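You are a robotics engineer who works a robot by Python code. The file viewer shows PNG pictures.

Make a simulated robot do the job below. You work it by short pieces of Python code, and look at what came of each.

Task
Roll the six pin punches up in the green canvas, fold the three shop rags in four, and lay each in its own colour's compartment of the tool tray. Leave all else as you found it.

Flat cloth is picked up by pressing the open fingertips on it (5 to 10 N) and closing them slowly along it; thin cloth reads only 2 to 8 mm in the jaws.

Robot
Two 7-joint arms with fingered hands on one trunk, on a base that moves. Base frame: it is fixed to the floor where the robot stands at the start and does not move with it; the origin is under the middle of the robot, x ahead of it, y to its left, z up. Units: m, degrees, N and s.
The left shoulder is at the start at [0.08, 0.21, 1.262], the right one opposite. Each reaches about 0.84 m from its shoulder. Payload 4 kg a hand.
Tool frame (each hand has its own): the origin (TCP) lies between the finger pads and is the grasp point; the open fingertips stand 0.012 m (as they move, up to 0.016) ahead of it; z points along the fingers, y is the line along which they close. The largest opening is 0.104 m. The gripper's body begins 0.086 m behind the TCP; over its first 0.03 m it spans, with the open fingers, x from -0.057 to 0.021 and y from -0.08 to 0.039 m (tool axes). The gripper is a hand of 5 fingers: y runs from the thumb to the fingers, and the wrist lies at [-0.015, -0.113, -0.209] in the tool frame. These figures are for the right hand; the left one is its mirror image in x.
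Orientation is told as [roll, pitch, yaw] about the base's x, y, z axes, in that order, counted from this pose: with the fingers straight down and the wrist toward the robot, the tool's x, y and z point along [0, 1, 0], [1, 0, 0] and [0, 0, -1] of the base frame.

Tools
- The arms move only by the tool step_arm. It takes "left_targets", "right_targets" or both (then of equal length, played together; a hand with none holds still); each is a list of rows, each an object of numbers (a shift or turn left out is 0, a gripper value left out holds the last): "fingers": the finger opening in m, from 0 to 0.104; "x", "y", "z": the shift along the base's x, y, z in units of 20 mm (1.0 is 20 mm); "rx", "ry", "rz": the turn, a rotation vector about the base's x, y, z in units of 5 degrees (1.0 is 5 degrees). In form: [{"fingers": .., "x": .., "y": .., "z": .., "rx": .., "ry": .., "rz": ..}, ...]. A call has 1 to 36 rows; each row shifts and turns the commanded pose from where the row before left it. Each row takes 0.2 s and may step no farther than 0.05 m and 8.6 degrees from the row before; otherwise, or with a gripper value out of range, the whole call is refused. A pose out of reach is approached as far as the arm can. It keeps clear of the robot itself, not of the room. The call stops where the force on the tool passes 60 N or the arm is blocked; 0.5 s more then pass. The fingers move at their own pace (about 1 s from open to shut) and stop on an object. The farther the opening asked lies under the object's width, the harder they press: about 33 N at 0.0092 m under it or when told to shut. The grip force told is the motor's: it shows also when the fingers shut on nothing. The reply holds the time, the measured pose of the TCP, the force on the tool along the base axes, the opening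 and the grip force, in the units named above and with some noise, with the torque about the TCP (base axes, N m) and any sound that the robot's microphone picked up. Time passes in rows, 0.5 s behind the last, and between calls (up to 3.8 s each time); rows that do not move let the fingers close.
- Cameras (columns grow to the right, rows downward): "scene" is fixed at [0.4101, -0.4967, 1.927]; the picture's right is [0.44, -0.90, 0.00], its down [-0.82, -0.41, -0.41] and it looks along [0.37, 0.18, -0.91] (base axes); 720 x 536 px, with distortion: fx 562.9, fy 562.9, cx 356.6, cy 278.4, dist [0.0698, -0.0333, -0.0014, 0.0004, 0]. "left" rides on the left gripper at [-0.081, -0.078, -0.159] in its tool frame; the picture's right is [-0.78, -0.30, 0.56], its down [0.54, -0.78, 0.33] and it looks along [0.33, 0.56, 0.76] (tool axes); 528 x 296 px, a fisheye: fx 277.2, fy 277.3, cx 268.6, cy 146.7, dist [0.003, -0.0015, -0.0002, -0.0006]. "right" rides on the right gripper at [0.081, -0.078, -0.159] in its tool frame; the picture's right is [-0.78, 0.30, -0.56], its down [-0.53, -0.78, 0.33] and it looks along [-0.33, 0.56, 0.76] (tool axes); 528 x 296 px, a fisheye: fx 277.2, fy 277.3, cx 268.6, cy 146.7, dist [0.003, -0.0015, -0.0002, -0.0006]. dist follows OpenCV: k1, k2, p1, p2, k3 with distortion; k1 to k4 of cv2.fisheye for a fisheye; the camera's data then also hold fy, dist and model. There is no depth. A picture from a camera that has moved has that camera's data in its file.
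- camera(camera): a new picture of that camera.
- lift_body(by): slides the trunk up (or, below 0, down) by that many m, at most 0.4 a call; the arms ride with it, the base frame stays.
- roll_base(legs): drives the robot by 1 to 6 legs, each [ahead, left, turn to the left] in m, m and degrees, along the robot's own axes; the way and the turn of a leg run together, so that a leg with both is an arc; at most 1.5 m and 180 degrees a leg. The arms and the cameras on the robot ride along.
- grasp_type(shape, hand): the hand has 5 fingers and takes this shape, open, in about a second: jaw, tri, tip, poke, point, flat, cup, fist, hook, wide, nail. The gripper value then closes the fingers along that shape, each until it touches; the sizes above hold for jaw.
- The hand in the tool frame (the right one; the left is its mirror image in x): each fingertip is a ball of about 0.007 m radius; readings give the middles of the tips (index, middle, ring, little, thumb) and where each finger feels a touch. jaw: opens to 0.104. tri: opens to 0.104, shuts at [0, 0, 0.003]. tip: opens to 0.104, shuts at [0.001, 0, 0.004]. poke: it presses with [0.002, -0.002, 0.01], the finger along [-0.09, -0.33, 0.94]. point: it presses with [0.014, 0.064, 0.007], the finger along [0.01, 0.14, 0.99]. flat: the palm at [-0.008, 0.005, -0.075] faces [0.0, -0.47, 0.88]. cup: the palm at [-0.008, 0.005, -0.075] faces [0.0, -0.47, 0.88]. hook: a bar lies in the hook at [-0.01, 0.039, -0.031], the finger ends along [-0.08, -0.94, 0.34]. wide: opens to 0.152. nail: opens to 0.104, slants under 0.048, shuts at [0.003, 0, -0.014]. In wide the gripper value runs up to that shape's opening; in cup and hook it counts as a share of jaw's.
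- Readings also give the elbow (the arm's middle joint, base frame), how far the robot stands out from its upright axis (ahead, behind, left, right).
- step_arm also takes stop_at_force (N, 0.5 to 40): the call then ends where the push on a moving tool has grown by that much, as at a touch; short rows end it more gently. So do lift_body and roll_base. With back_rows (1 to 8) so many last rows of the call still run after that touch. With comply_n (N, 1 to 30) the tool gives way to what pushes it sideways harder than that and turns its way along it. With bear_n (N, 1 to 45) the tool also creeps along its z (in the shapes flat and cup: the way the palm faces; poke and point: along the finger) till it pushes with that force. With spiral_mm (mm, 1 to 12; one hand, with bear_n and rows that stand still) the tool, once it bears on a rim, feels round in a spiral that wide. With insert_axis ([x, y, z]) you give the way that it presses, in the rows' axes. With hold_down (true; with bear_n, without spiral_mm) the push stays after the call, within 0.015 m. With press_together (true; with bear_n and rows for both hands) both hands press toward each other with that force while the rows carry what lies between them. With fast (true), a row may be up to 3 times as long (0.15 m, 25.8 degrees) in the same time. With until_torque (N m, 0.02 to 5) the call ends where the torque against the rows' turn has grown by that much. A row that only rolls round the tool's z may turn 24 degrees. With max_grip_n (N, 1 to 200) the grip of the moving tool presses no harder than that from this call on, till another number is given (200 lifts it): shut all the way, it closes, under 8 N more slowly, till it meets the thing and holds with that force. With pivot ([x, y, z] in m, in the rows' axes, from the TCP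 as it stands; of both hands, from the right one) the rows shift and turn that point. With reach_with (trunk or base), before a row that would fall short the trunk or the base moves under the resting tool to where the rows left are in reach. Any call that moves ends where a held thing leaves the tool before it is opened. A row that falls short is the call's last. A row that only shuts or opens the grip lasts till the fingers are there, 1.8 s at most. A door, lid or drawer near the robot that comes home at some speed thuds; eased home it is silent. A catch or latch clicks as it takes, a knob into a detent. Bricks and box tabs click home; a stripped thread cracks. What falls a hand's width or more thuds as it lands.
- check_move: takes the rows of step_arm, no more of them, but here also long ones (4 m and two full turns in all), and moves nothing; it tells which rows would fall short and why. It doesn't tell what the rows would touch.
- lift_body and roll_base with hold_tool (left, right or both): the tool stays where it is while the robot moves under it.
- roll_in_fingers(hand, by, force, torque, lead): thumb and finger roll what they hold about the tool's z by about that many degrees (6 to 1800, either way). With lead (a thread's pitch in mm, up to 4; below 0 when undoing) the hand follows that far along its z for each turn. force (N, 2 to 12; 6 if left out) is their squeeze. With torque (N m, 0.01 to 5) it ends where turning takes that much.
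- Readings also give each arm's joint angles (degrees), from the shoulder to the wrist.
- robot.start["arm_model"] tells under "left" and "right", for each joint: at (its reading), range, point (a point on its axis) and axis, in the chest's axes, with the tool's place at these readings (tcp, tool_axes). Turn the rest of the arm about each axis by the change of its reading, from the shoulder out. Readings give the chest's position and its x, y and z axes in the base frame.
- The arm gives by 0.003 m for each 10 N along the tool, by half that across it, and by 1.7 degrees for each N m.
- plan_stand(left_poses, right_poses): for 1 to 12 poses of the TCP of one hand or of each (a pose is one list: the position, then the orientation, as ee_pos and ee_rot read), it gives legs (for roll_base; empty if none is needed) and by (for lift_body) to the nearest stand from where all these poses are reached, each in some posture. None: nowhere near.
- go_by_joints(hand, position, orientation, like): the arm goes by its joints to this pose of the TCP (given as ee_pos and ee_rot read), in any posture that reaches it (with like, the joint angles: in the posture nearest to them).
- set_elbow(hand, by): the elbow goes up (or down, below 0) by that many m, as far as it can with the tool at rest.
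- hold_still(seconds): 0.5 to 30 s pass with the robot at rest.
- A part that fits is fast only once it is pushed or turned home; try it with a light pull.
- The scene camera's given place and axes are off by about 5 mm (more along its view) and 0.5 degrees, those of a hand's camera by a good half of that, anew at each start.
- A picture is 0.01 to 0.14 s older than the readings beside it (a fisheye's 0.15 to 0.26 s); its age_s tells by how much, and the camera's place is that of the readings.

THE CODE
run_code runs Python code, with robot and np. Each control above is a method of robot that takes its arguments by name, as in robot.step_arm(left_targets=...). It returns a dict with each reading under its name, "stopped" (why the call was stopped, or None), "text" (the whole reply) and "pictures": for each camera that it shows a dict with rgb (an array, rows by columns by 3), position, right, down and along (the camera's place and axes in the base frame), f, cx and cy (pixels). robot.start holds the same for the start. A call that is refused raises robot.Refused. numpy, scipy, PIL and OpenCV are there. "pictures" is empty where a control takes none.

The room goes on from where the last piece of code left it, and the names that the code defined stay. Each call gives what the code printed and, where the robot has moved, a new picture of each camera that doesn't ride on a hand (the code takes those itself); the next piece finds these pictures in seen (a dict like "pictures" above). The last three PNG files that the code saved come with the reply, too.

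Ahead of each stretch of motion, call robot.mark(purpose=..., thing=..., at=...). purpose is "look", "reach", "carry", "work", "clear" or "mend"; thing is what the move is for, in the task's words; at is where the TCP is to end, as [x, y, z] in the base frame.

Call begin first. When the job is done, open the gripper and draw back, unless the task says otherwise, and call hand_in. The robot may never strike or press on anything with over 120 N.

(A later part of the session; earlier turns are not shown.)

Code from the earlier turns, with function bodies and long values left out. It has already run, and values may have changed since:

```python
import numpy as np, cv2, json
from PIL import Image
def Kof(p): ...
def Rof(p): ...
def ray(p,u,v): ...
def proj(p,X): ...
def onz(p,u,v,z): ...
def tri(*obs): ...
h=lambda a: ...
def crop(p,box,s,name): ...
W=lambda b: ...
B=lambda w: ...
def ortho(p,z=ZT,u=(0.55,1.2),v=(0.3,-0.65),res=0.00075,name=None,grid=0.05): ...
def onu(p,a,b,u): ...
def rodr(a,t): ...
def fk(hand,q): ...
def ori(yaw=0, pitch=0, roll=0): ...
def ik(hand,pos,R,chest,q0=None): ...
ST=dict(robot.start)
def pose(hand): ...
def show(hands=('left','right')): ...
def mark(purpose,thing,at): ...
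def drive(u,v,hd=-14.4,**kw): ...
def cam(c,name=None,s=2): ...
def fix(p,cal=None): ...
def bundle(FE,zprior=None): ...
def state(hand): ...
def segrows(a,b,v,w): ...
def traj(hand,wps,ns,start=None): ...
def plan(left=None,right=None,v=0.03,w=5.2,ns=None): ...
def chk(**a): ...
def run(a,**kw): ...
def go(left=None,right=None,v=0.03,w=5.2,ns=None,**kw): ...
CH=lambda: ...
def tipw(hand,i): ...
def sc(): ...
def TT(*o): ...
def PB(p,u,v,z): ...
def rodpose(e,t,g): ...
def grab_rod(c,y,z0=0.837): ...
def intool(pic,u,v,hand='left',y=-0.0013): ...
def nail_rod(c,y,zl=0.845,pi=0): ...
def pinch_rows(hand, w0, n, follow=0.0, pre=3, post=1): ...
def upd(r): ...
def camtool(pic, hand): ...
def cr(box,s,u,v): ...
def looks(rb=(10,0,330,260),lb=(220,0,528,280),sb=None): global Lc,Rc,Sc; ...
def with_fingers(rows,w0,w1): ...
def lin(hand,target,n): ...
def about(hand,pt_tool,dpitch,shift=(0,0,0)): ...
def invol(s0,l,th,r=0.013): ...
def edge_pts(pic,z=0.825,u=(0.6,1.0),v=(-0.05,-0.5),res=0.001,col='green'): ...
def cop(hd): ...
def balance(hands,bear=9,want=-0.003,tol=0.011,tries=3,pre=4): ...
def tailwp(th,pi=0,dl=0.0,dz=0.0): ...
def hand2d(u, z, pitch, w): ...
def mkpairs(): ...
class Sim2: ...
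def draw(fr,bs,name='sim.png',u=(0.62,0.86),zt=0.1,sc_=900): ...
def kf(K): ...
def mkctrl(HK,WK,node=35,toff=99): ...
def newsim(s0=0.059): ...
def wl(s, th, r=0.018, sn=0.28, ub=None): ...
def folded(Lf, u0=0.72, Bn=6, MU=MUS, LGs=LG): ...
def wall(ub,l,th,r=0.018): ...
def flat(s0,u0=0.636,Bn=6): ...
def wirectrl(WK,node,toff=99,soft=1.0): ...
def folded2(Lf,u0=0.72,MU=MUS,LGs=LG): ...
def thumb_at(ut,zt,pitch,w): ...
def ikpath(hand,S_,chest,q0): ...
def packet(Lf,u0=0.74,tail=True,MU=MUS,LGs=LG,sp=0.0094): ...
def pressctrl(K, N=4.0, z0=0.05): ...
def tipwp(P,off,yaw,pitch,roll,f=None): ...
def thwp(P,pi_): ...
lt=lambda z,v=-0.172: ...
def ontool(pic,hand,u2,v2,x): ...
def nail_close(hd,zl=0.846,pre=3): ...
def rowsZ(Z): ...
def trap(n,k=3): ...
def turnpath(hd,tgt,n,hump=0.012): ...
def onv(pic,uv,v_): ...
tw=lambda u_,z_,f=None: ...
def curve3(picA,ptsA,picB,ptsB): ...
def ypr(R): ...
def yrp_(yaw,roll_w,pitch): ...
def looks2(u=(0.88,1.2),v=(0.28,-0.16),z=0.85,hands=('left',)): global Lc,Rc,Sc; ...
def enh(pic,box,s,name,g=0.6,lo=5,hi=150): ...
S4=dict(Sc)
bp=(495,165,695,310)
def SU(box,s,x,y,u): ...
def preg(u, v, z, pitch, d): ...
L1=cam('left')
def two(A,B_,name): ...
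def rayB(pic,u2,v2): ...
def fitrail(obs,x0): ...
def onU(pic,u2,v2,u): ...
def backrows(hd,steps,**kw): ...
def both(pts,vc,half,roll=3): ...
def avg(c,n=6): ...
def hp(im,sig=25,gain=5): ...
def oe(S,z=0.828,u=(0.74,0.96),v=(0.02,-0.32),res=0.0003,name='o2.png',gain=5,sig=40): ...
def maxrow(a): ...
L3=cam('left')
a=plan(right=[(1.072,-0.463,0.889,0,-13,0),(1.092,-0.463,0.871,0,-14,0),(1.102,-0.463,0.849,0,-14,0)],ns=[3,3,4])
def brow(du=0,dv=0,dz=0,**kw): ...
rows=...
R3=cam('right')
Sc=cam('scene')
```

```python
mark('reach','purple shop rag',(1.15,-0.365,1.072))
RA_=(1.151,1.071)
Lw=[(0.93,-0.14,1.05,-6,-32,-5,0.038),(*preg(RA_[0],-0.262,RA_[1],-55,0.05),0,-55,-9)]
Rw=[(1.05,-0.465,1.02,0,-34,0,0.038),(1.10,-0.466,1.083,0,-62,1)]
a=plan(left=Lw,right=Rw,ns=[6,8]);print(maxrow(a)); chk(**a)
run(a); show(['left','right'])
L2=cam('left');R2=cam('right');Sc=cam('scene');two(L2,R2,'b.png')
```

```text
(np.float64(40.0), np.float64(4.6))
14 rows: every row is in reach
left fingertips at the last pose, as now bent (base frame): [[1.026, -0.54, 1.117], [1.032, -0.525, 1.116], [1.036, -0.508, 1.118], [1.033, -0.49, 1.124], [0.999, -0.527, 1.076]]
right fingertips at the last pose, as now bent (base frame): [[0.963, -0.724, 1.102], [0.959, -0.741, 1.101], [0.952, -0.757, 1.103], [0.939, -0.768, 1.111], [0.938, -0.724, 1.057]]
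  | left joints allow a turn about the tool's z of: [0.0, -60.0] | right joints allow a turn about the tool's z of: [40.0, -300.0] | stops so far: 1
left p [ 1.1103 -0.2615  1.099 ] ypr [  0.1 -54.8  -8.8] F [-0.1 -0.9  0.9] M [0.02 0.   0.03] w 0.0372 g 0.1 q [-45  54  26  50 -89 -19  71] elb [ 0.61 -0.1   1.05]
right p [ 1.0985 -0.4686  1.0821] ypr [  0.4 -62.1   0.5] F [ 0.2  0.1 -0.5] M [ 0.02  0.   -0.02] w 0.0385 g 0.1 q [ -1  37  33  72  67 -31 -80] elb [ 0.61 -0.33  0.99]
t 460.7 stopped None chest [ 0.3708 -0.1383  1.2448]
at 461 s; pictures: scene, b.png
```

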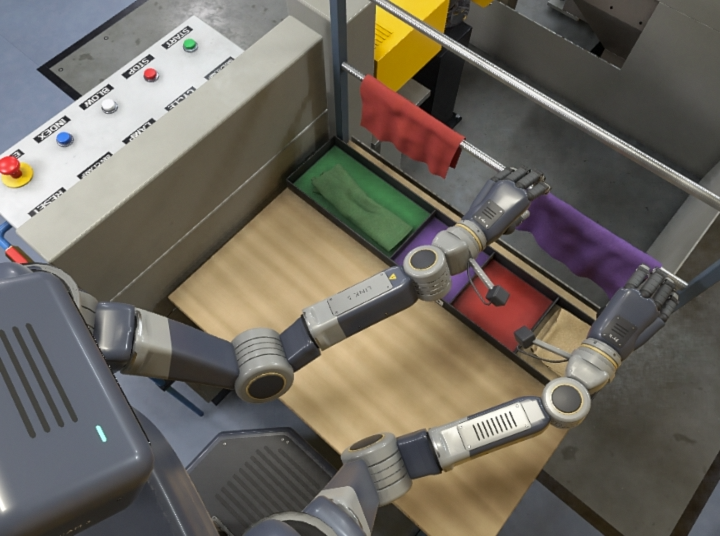

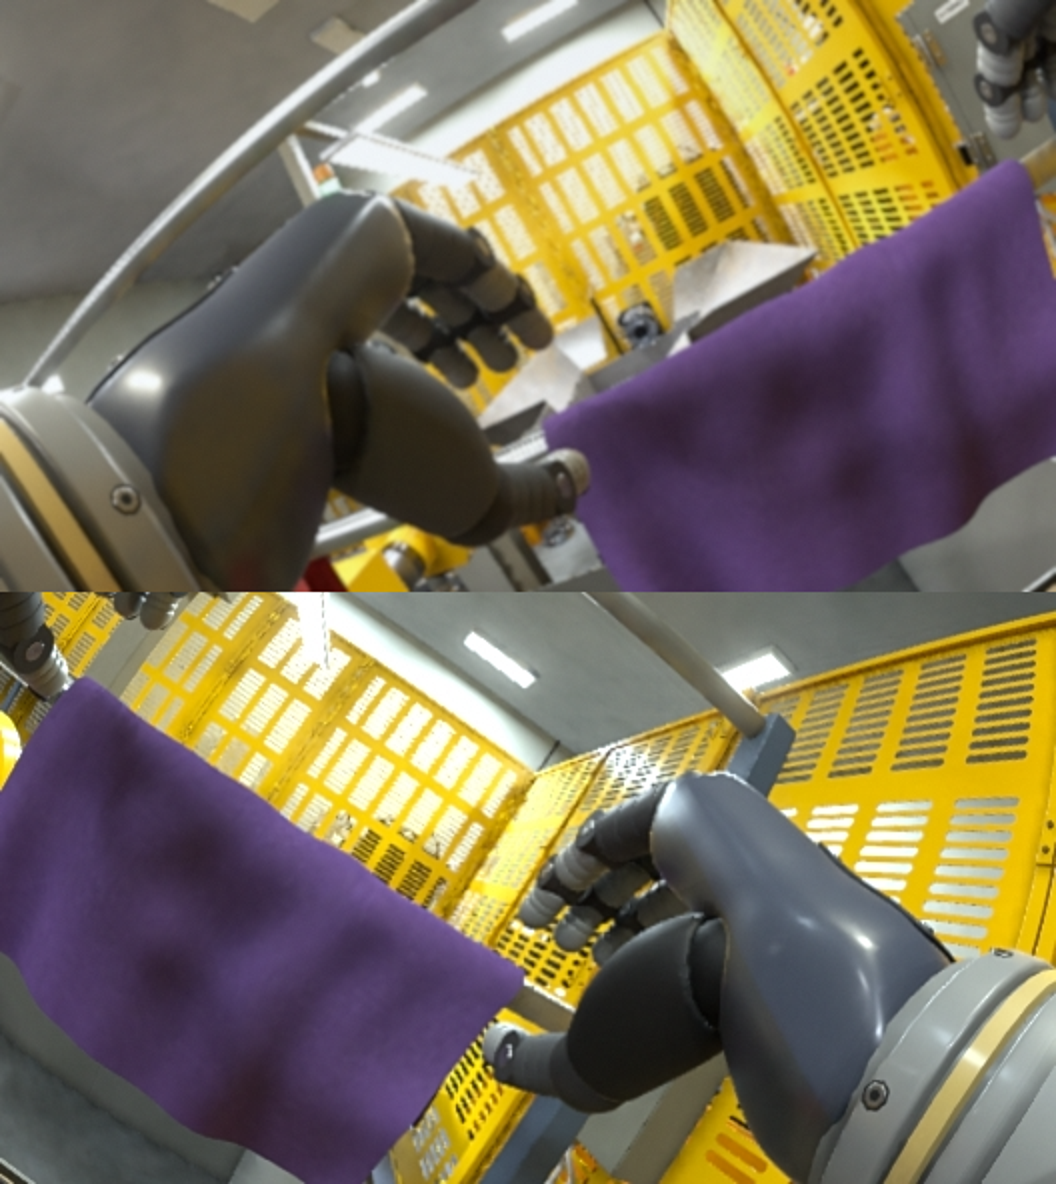

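```python
for pic,p in [(L2,(545,421)),(R2,(82,86)),(L2,(1014,158)),(R2,(524,377))]: print(np.round(onU(pic,*p,1.151),4))
print('rail',[np.round(onU(pic,*p,1.151),4) for pic,p in [(R2,(548,415)),(L2,(350,530)),(L2,(1040,165)),(L2,(520,448))]])
print('back R',TT((S4,*cr(bp,6,866,724)),(R2,415,531)))
print('right edge',[np.round(onU(R2,*p,1.141),3) for p in [(500,420),(470,455),(440,500),(400,548)]])
print('left edge',[np.round(onU(L2,*p,1.142),3) for p in [(578,520),(600,560),(615,590)]],[np.round(onU(R2,*p,1.142),3) for p in [(60,110),(30,160),(0,200)]])
print('back L', [np.round(onU(L1,932,160,u),3) for u in (1.16,1.165,1.17)])
crop(R2,(170,170,290,296),7,'r.png');crop(L1,(420,0,528,110),8,'l.png')
```

```text
[ 1.151  -0.2438  1.0806]
[ 1.151  -0.2403  1.0791]
[ 1.151  -0.4885  1.0799]
[ 1.151  -0.4862  1.0815]
rail [array([ 1.151 , -0.5068,  1.0719]), array([ 1.151 , -0.1212,  1.0694]), array([ 1.151 , -0.503 ,  1.0701]), array([ 1.151 , -0.2278,  1.0744])]
back R (array([ 1.1688, -0.4873,  0.9851]), [0.0002, 0.0002])
right edge [array([ 1.141, -0.483,  1.06 ]), array([ 1.141, -0.48 ,  1.04 ]), array([ 1.141, -0.479,  1.015]), array([ 1.141, -0.475,  0.985])]
left edge [array([ 1.142, -0.237,  1.036]), array([ 1.142, -0.236,  1.014]), array([ 1.142, -0.235,  0.996])] [array([ 1.142, -0.243,  1.065]), array([ 1.142, -0.242,  1.04 ]), array([ 1.142, -0.237,  1.018])]
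back L [array([ 1.16 , -0.248,  0.977]), array([ 1.165, -0.251,  0.974]), array([ 1.17 , -0.253,  0.97 ])]
at 461 s; pictures: r.png, l.png
```

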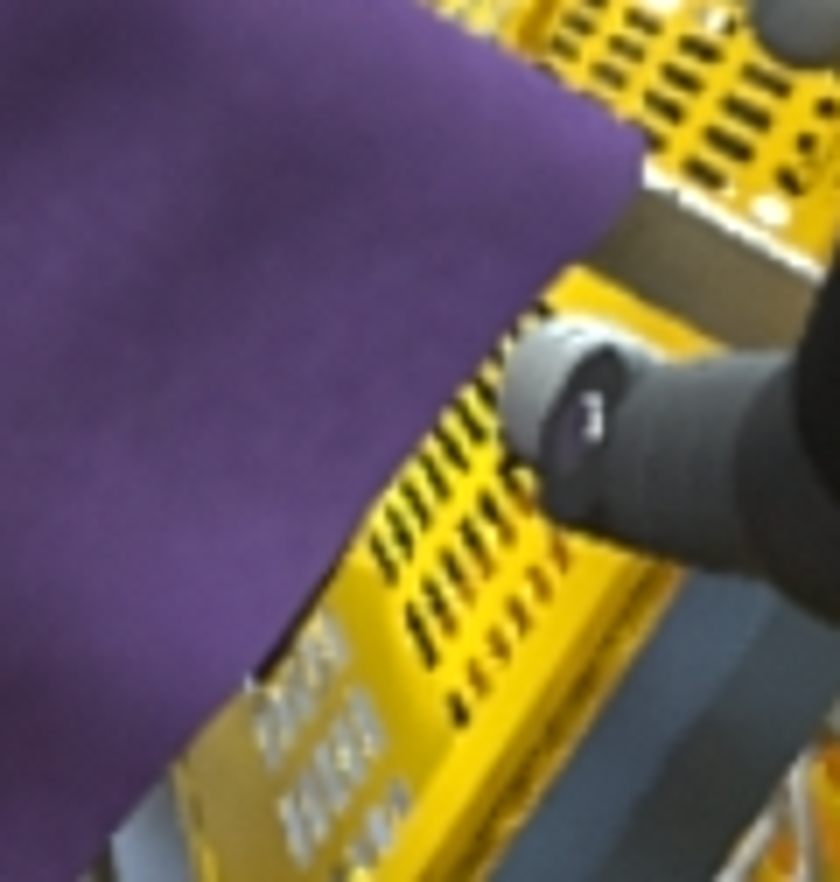

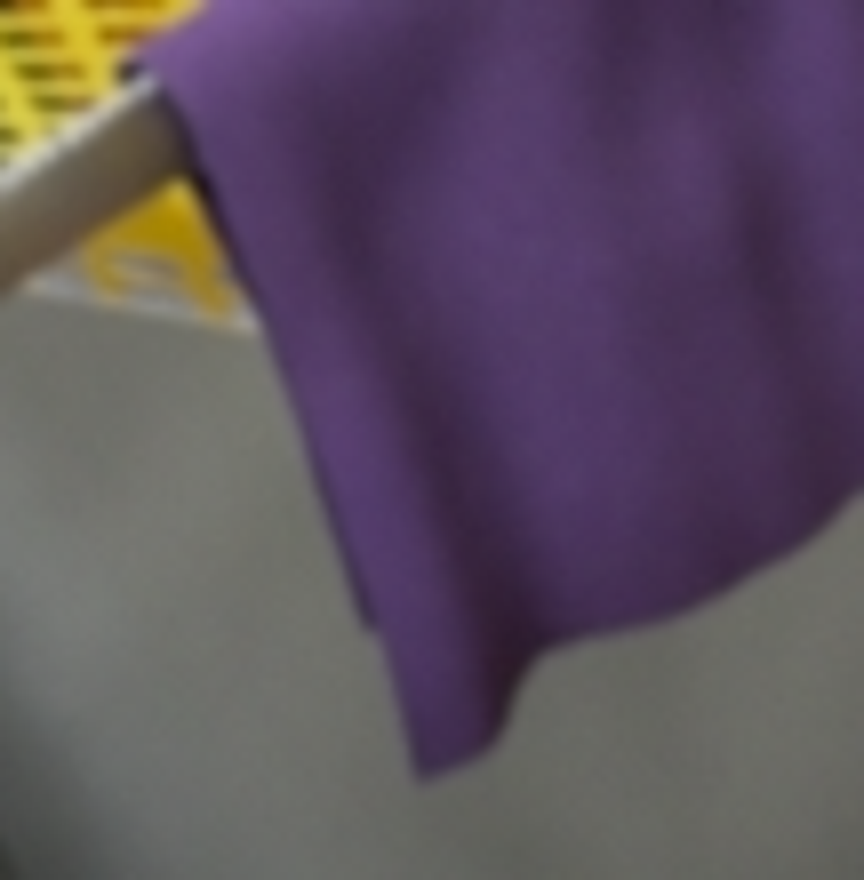

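```python
RA_=(1.151,1.070)
a=plan(left=[(*preg(RA_[0],-0.260,RA_[1],-62,0.028),0,-61,-8),(*preg(RA_[0],-0.260,RA_[1],-62,0.002),0,-62,-8)],
       right=[(1.118,-0.466,1.074,0,-62,0.5),(1.132,-0.466,1.0665,0,-62,0.5)],ns=[3,3])
a['left_targets']+=[dict(fingers=0.026),dict(fingers=0.0),dict(x=0.0)]
a['right_targets']+=[dict(x=0.0)]*3
chk(**a)
r=run(a,stop_at_force=8,max_grip_n=9); show(['left','right'])
for hd in ('left','right'): print(ST[hd+'_fingertips'],ST.get(hd+'_touch'))
L3=cam('left');R3=cam('right');two(L3,R3,'a.png')
```

```text
9 rows: every row is in reach
left fingertips at the last pose, as now bent (base frame): [[1.062, -0.548, 1.092], [1.069, -0.532, 1.091], [1.072, -0.515, 1.093], [1.068, -0.498, 1.098], [1.04, -0.536, 1.045]]
right fingertips at the last pose, as now bent (base frame): [[0.997, -0.73, 1.087], [0.993, -0.747, 1.087], [0.985, -0.763, 1.088], [0.973, -0.774, 1.096], [0.97, -0.73, 1.04]]
  | left_mean force: [-0.39, 0.06, 1.3] | left_touch: [-, -, -, [0.0424, 0.0029, -0.0083], -] | right_mean force: [-0.03, 0.13, 0.23] | left joints allow a turn about the tool's z of: [50.0, -30.0] | right joints allow a turn about the tool's z of: [330.0, -160.0] | stops so far: 1
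left p [ 1.151  -0.2597  1.0741] ypr [ -0.7 -62.7  -7.4] F [-0.8  0.6  5.1] M [ 0.16 -0.01  0.  ] w 0.0091 g 4.9 q [ -31   58   -2   27 -118  -29  122] elb [ 0.66 -0.05  1.07]
right p [ 1.1298 -0.465   1.0657] ypr [  0.3 -62.1   0.6] F [-0.8  0.2 -0.1] M [ 0.01  0.   -0.01] w 0.0385 g 0.0 q [  0  42  33  61  75 -29 -92] elb [ 0.63 -0.34  1.01]
t 464.7 stopped None chest [ 0.3703 -0.1382  1.2449]
[[-0.0072, 0.0123, 0.0047], [0.0102, 0.0139, 0.0053], [0.0282, 0.0132, 0.0003], [0.0432, 0.0061, -0.0105], [0.0017, -0.019, 0.0044]] [None, None, None, [0.0424, 0.0029, -0.0083], None]
[[0.0059, 0.0261, 0.0042], [-0.0109, 0.0255, 0.0041], [-0.0288, 0.0255, 0.0004], [-0.0414, 0.028, -0.012], [-0.0001, -0.0271, 0.0034]] None
at 465 s; pictures: scene, a.png
```

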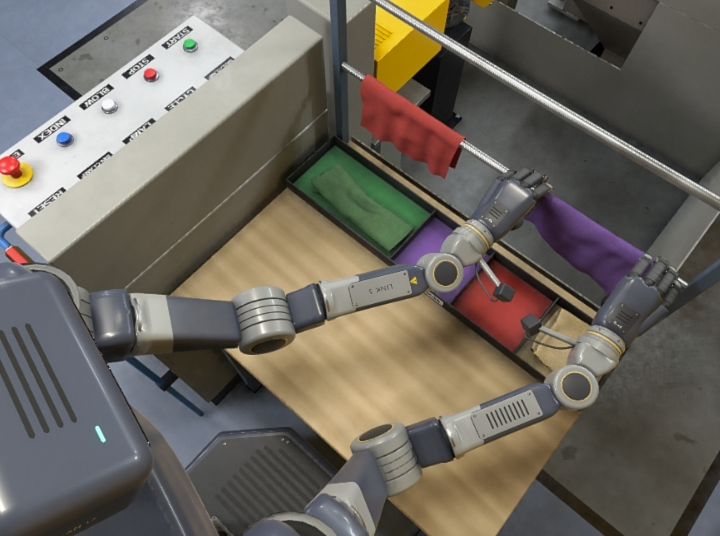

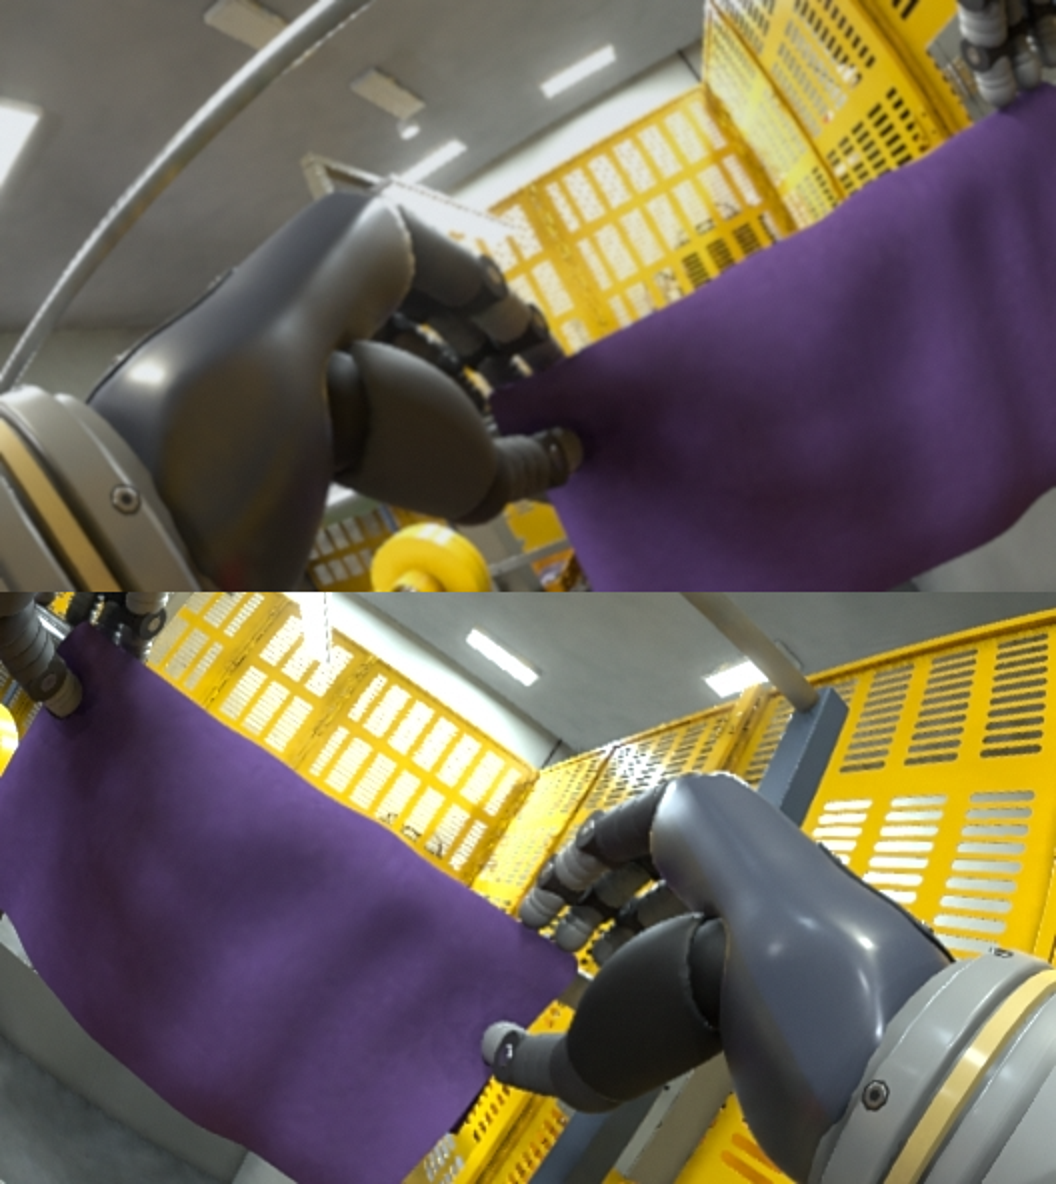

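```python
mark('work','purple shop rag: stroke it straight and pinch its middle line',(1.148,-0.466,1.072))
rows=[dict(x=0.0)]*3+[brow(0.0025) for _ in range(5)]+[dict(x=0.0)]
r=run({'right_targets':rows},bear_n=3,insert_axis=[0,0,-1]); show(['right']);print(ST['right_fingertips'],ST.get('right_touch'))
L3=cam('left');R3=cam('right');two(L3,R3,'a.png')
```

```text
| left_touch: [-, -, -, [0.0429, 0.0041, -0.009], -] | right joints allow a turn about the tool's z of: [330.0, -150.0] | stops so far: 1
right p [ 1.1429 -0.4636  1.062 ] ypr [  0.5 -62.2   0.6] F [1.5 0.4 3.3] M [-0.01 -0.   -0.02] w 0.0385 g 0.0 q [  0  44  33  56  78 -29 -97] elb [ 0.64 -0.34  1.02]
t 467.5 stopped None chest [ 0.3702 -0.1381  1.2448]
[[0.0059, 0.0261, 0.0042], [-0.011, 0.0273, 0.0033], [-0.0288, 0.0255, 0.0004], [-0.0414, 0.028, -0.012], [-0.0001, -0.0271, 0.0034]] None
at 468 s; pictures: scene, a.png
```

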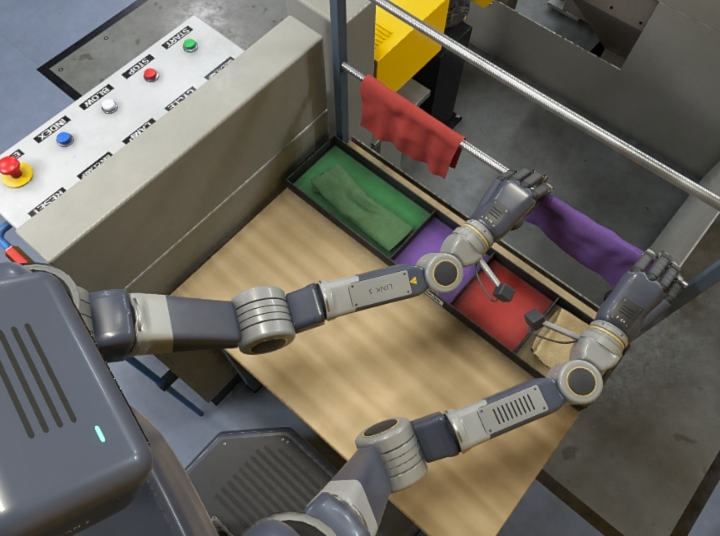

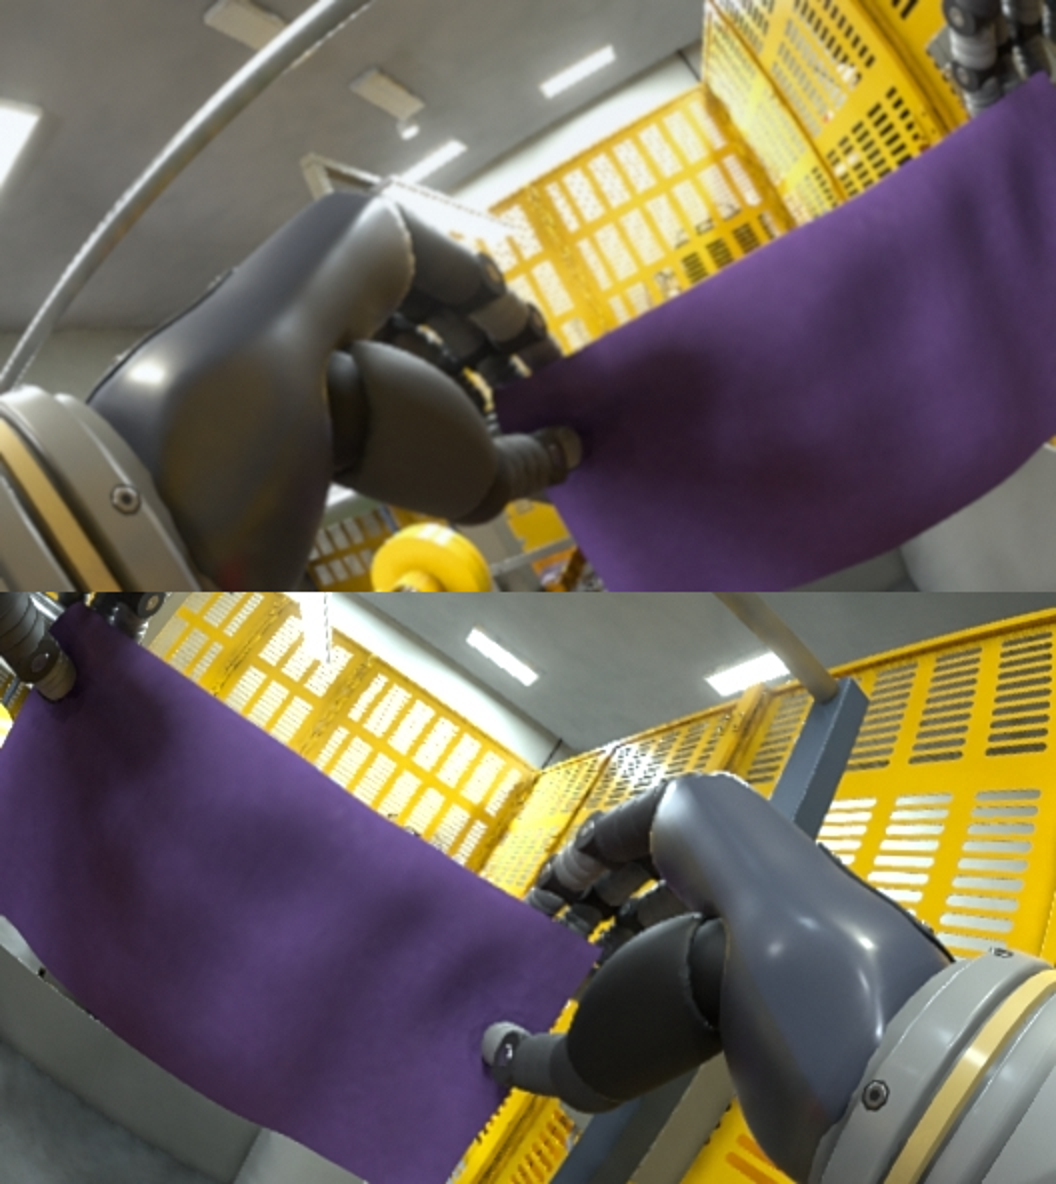

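```python
p,R=pose('right');y=R[:,1]
rows=[brow(*(y*0.0037),fingers=w) for w in (0.031,0.0235,0.016)]+[dict(fingers=0.0),dict(x=0.0)]
r=run({'right_targets':rows},max_grip_n=9); show(['left','right']);print(ST['right_fingertips'],ST.get('right_touch'))
st=[0.003]*7+[0.0]*2
r=run({hd+'_targets':backrows(hd,st) for hd in ('left','right')}); show(['left','right'])
for hd in ('left','right'): print(ST[hd+'_fingertips'],ST.get(hd+'_touch'))
L3=cam('left');R3=cam('right');two(L3,R3,'a.png')
```

```text
STOPPED: stopped in row 3 (right hand): the held thing left the tool; the commanded pose is now the measured one
left p [ 1.1515 -0.26    1.073 ] ypr [ -1.  -62.7  -6.9] F [-0.9 -0.1  1.5] M [ 0.05 -0.02  0.03] w 0.0095 g 5.1 q [ -31   58   -2   27 -117  -29  121] elb [ 0.66 -0.05  1.07]
right p [ 1.1483 -0.4649  1.0701] ypr [  0.5 -62.2   0.5] F [ 0.7 -0.2  1.6] M [-0.02 -0.03 -0.01] w 0.0203 g 6.7 q [  1  45  33  56  76 -28 -95] elb [ 0.64 -0.34  1.02]
t 469.7 stopped stopped in row 3 (right hand): the held thing left the tool; the commanded pose is now the measured one chest [ 0.3707 -0.1382  1.2448]
[[0.0057, 0.0176, 0.004], [-0.0117, 0.0168, 0.0041], [-0.028, 0.0159, -0.0004], [-0.0432, 0.0175, -0.0122], [-0.001, -0.0203, 0.0035]] None
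  | left_mean force: [-0.04, 0.11, 0.56] | right_mean force: [-0.31, 0.14, -0.08] | left joints allow a turn about the tool's z of: [140.0, -50.0] | right joints allow a turn about the tool's z of: [330.0, -160.0] | stops so far: 1
left p [ 1.1308 -0.2566  1.0833] ypr [ -0.7 -62.6  -7.2] F [-0.3  0.  -0.3] M [-0.03 -0.01 -0.02] w 0.0062 g 9.6 q [ -33   53    3   38 -112  -26  110] elb [ 0.64 -0.06  1.05]
right p [ 1.1306 -0.4651  1.0794] ypr [  0.4 -62.1   0.7] F [-0.6 -0.4  0.7] M [-0.    0.01  0.  ] w 0.0126 g 0.9 q [  0  42  32  63  71 -29 -87] elb [ 0.64 -0.34  1.01]
t 472.1 stopped None chest [ 0.3709 -0.1383  1.2448]
[[-0.006, 0.0083, 0.0031], [0.011, 0.0068, 0.0034], [0.0284, 0.0118, 0.0], [0.043, 0.0062, -0.0122], [-0.001, -0.007, 0.0009]] None
[[0.006, 0.0121, 0.0038], [-0.0104, 0.0131, 0.0035], [-0.0269, 0.0126, 0.0002], [-0.0432, 0.0099, -0.0118], [0.0, -0.0125, 0.0021]] None
at 473 s; pictures: scene, a.png
```

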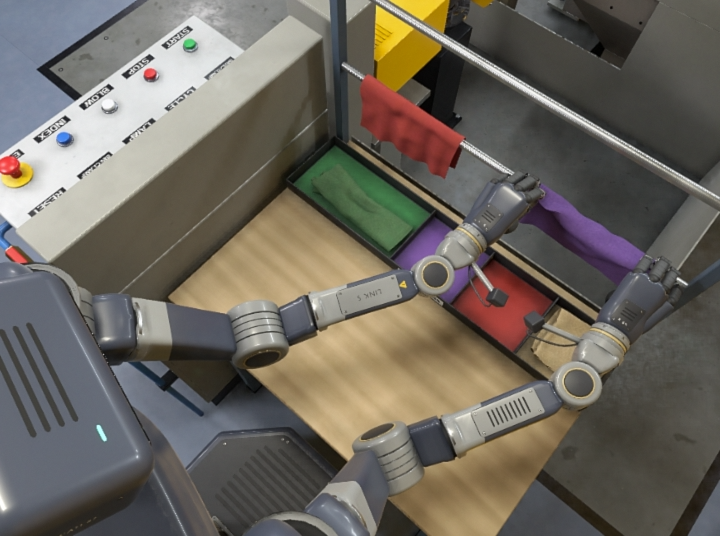

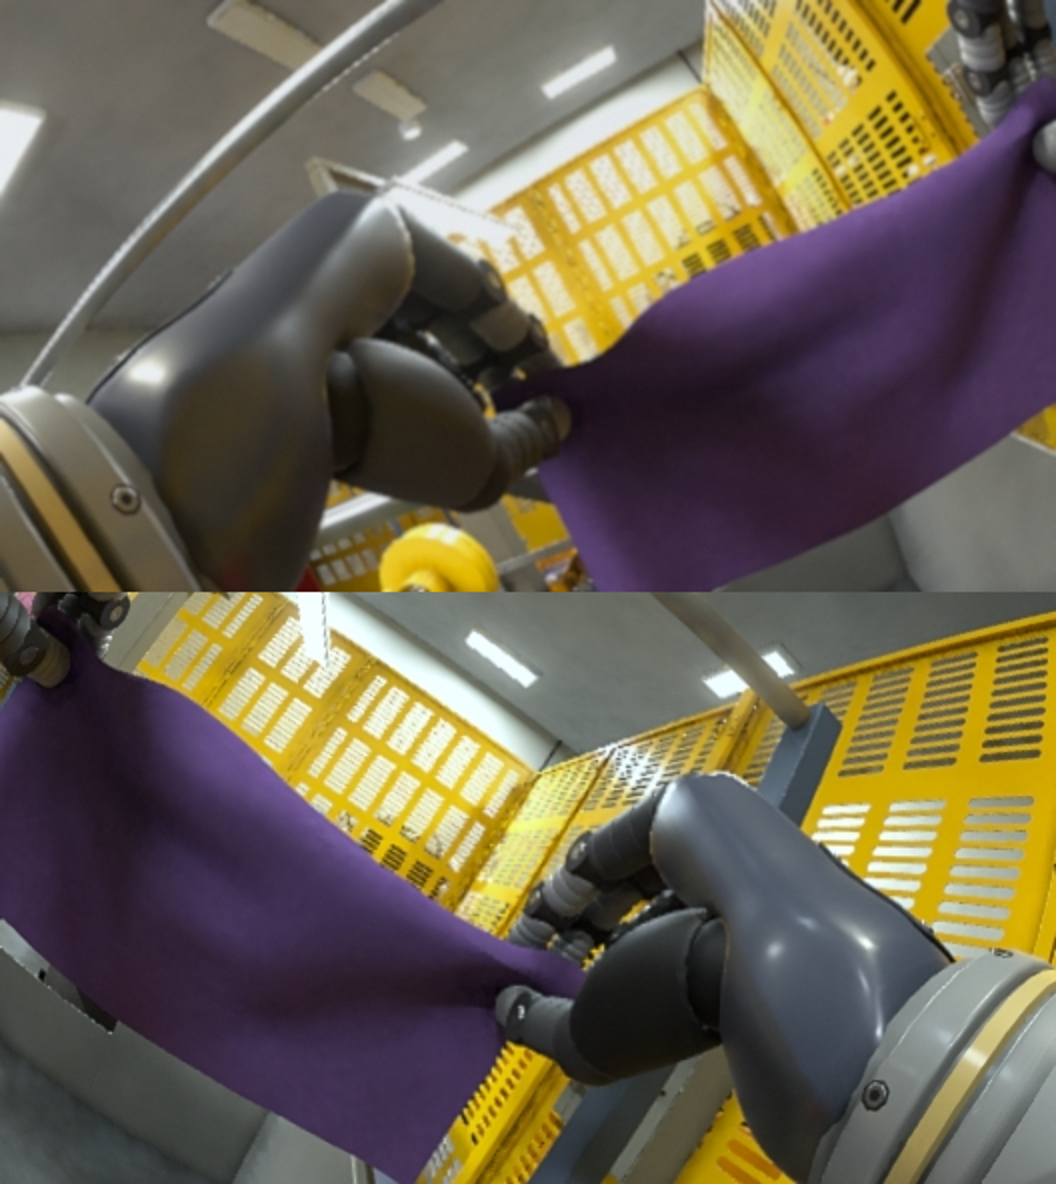

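```python
rows=[dict(fingers=0.0),dict(x=0.0)]
r=run({'left_targets':[dict(x) for x in rows],'right_targets':[dict(x) for x in rows]},max_grip_n=20); show(['left','right'])
for hd in ('left','right'): print(ST[hd+'_fingertips'],ST.get(hd+'_touch'))
L3=cam('left');R3=cam('right');two(L3,R3,'a.png')
```

```text
| left_mean force: [-0.38, -0.14, 0.33] | right_mean force: [-0.33, 0.24, 0.03] | left joints allow a turn about the tool's z of: [140.0, -50.0] | right joints allow a turn about the tool's z of: [330.0, -160.0] | stops so far: 1
left p [ 1.1308 -0.2565  1.0835] ypr [ -0.8 -62.6  -7.2] F [-1.4 -0.3  0.6] M [-0.   -0.02  0.01] w 0.0026 g 20.0 q [ -33   53    3   38 -112  -26  110] elb [ 0.64 -0.06  1.05]
right p [ 1.1305 -0.4651  1.0795] ypr [  0.4 -62.1   0.7] F [0.4 0.9 0.6] M [ 0.01  0.01 -0.01] w 0.0081 g 20.2 q [  0  42  32  63  71 -29 -87] elb [ 0.64 -0.34  1.01]
t 474.6 stopped None chest [ 0.3708 -0.1382  1.2448]
[[-0.0052, 0.0076, 0.0038], [0.0107, 0.0064, 0.0035], [0.0277, 0.0083, -0.0009], [0.0422, 0.0048, -0.0119], [-0.0003, -0.0063, 0.0011]] None
[[0.0062, 0.0103, 0.0025], [-0.0109, 0.0092, 0.0023], [-0.0272, 0.014, -0.0009], [-0.0414, 0.0085, -0.0121], [0.0012, -0.0041, -0.0001]] None
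at 475 s; pictures: scene, a.png
```

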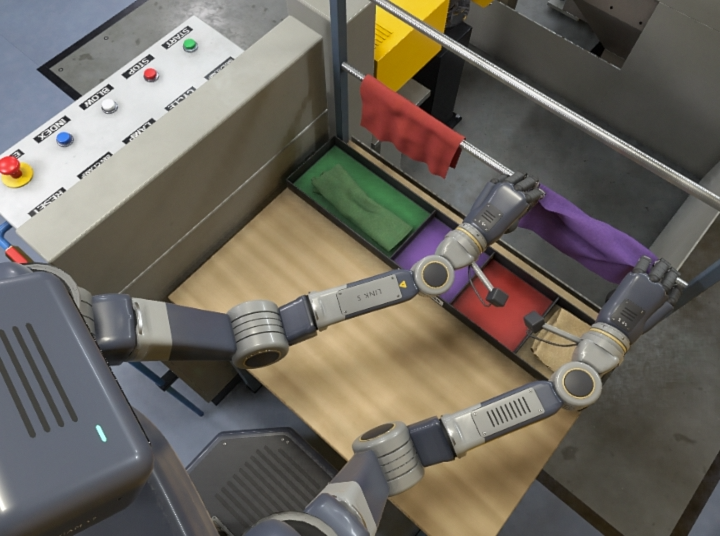

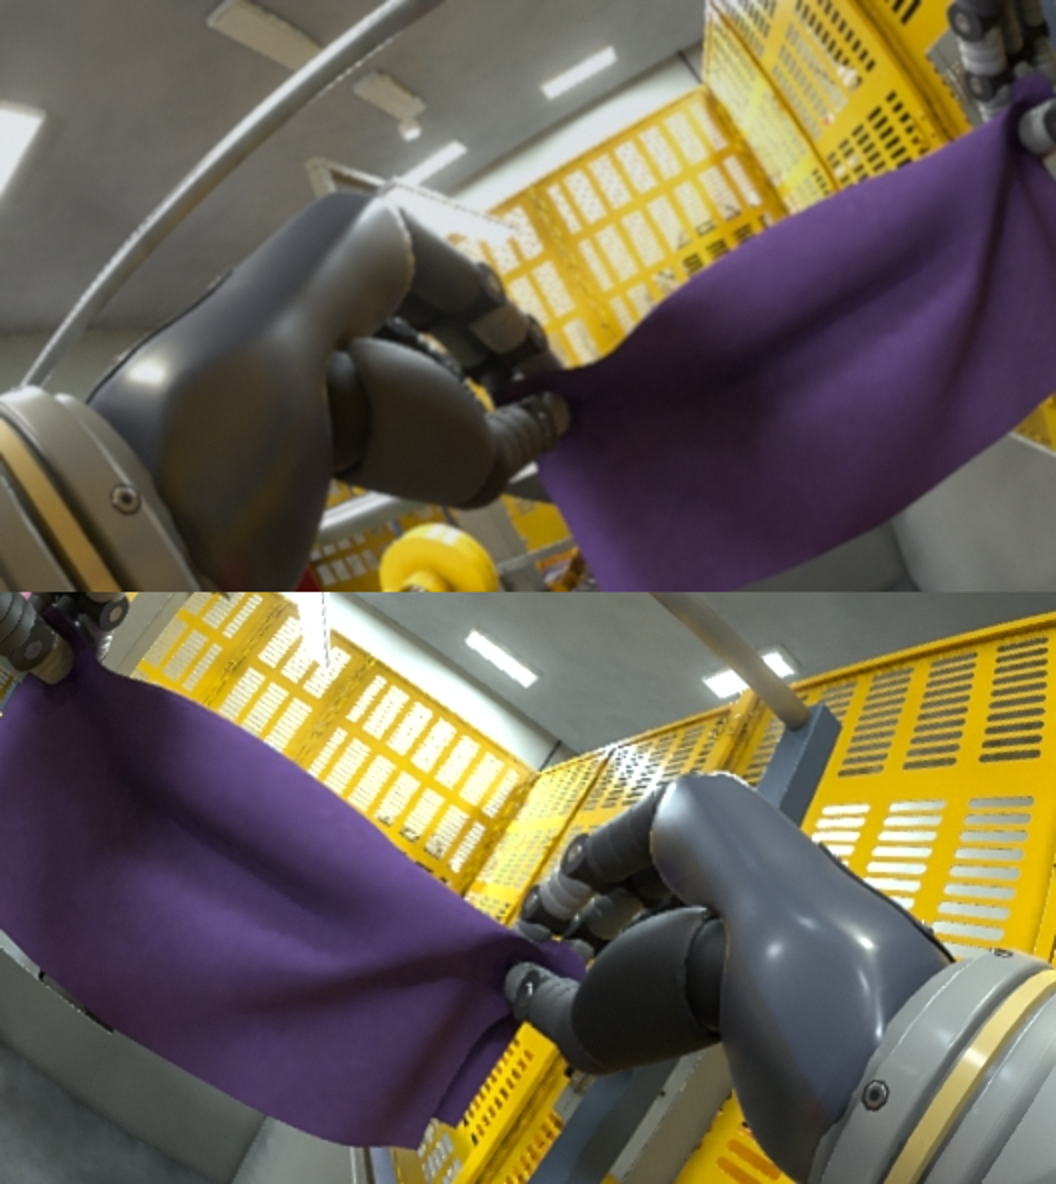

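```python
mark('carry','purple shop rag',(0.80,-0.19,0.843))
pts=[(1.075,1.10,-56),(1.0,1.085,-44),(0.95,1.0,-28),(0.938,0.935,-20)]
vc=[-0.358,-0.335,-0.235,-0.19];half=0.1045
Lw=[(u,v+half,z,0,p,r_) for (u,z,p),v,r_ in zip(pts,vc,(-7,-6,-4,-3))];Rw=[(u,v-half,z,0,p,r_) for (u,z,p),v,r_ in zip(pts,vc,(1,1.5,2.5,3))]
lay=both([(0.922,0.916,-20),(0.89,0.903,-21),(0.845,0.870,-24),(0.802,0.843,-27)],[-0.19]*4,0.104)
a=plan(left=Lw+lay['left'],right=Rw+lay['right'],ns=[4,4,6,5,2,2,4,4]);print(maxrow(a));chk(**a)
```

```text
(np.float64(27.3), np.float64(3.3))
31 rows: every row is in reach
left fingertips at the last pose, as now bent (base frame): [[0.763, -0.291, 0.843], [0.764, -0.274, 0.842], [0.77, -0.258, 0.846], [0.765, -0.241, 0.852], [0.751, -0.283, 0.839]]
right fingertips at the last pose, as now bent (base frame): [[0.714, -0.481, 0.845], [0.708, -0.498, 0.844], [0.706, -0.514, 0.849], [0.693, -0.528, 0.855], [0.699, -0.483, 0.841]]
at 475 s; pictures: scene
```

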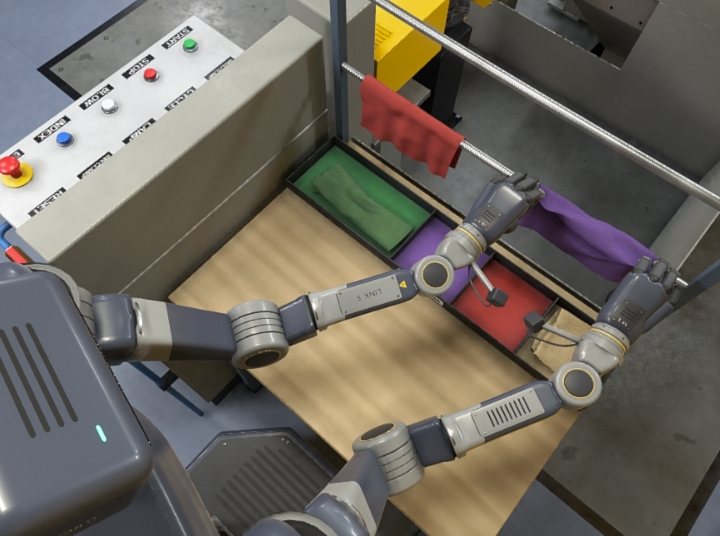

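```python
r=run({k:x[:14] for k,x in a.items()}); show(['left','right'])
L3=cam('left');R3=cam('right');two(L3,R3,'a.png')
if not r['stopped'] and B(ST['left_elbow'])[1]<0.13:
    mark('work','purple shop rag: first fold, lay it flat on the bench',(0.802,-0.19,0.843))
    r=run({k:x[14:] for k,x in a.items()}); show(['left','right'])
    Sc=cam('scene');ortho(fix(Sc),z=0.828,u=(0.72,0.98),v=(0.0,-0.38),res=0.0004,name='o2.png',grid=0.02)
    L3=cam('left');R3=cam('right');two(L3,R3,'b.png')
```

```text
| left joints allow a turn about the tool's z of: [220.0, -170.0] | right joints allow a turn about the tool's z of: [210.0, -210.0] | stops so far: 1
left p [ 0.9522 -0.1318  0.9966] ypr [ -0.1 -28.1  -3.8] F [-0.3  0.4  0.2] M [-0.02 -0.01  0.04] w 0.0014 g 20.7 q [-58  27  37  97 -32 -54  18] elb [ 0.5  -0.04  0.97]
right p [ 0.947  -0.3374  1.0013] ypr [  0.2 -28.    2.2] F [-0.2 -0.   0.2] M [-0.    0.02 -0.01] w 0.0046 g 19.9 q [-24  18  31 108   4 -59 -12] elb [ 0.51 -0.31  0.95]
t 480.0 stopped None chest [ 0.3712 -0.1378  1.2439]
  | left joints allow a turn about the tool's z of: [50.0, -270.0] | right joints allow a turn about the tool's z of: [130.0, -60.0] | stops so far: 1
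left p [ 0.805  -0.0851  0.8421] ypr [ -0.1 -26.9  -2.9] F [-0.6 -0.8 -0.6] M [-0.01  0.03  0.02] w 0.0014 g 20.2 q [-74 -16  26 104 -50 -51  71] elb [0.41 0.17 0.96]
right p [ 0.8027 -0.2946  0.8447] ypr [  0.1 -26.9   3.1] F [-0.2 -0.4  0.2] M [ 0.01 -0.03  0.01] w 0.0046 g 19.7 q [-31 -25  13 110 -27 -26  39] elb [ 0.32 -0.42  0.98]
t 484.2 stopped None chest [ 0.3681 -0.1365  1.2452]
at 484 s; pictures: scene, a.png, o2.png, b.png
```

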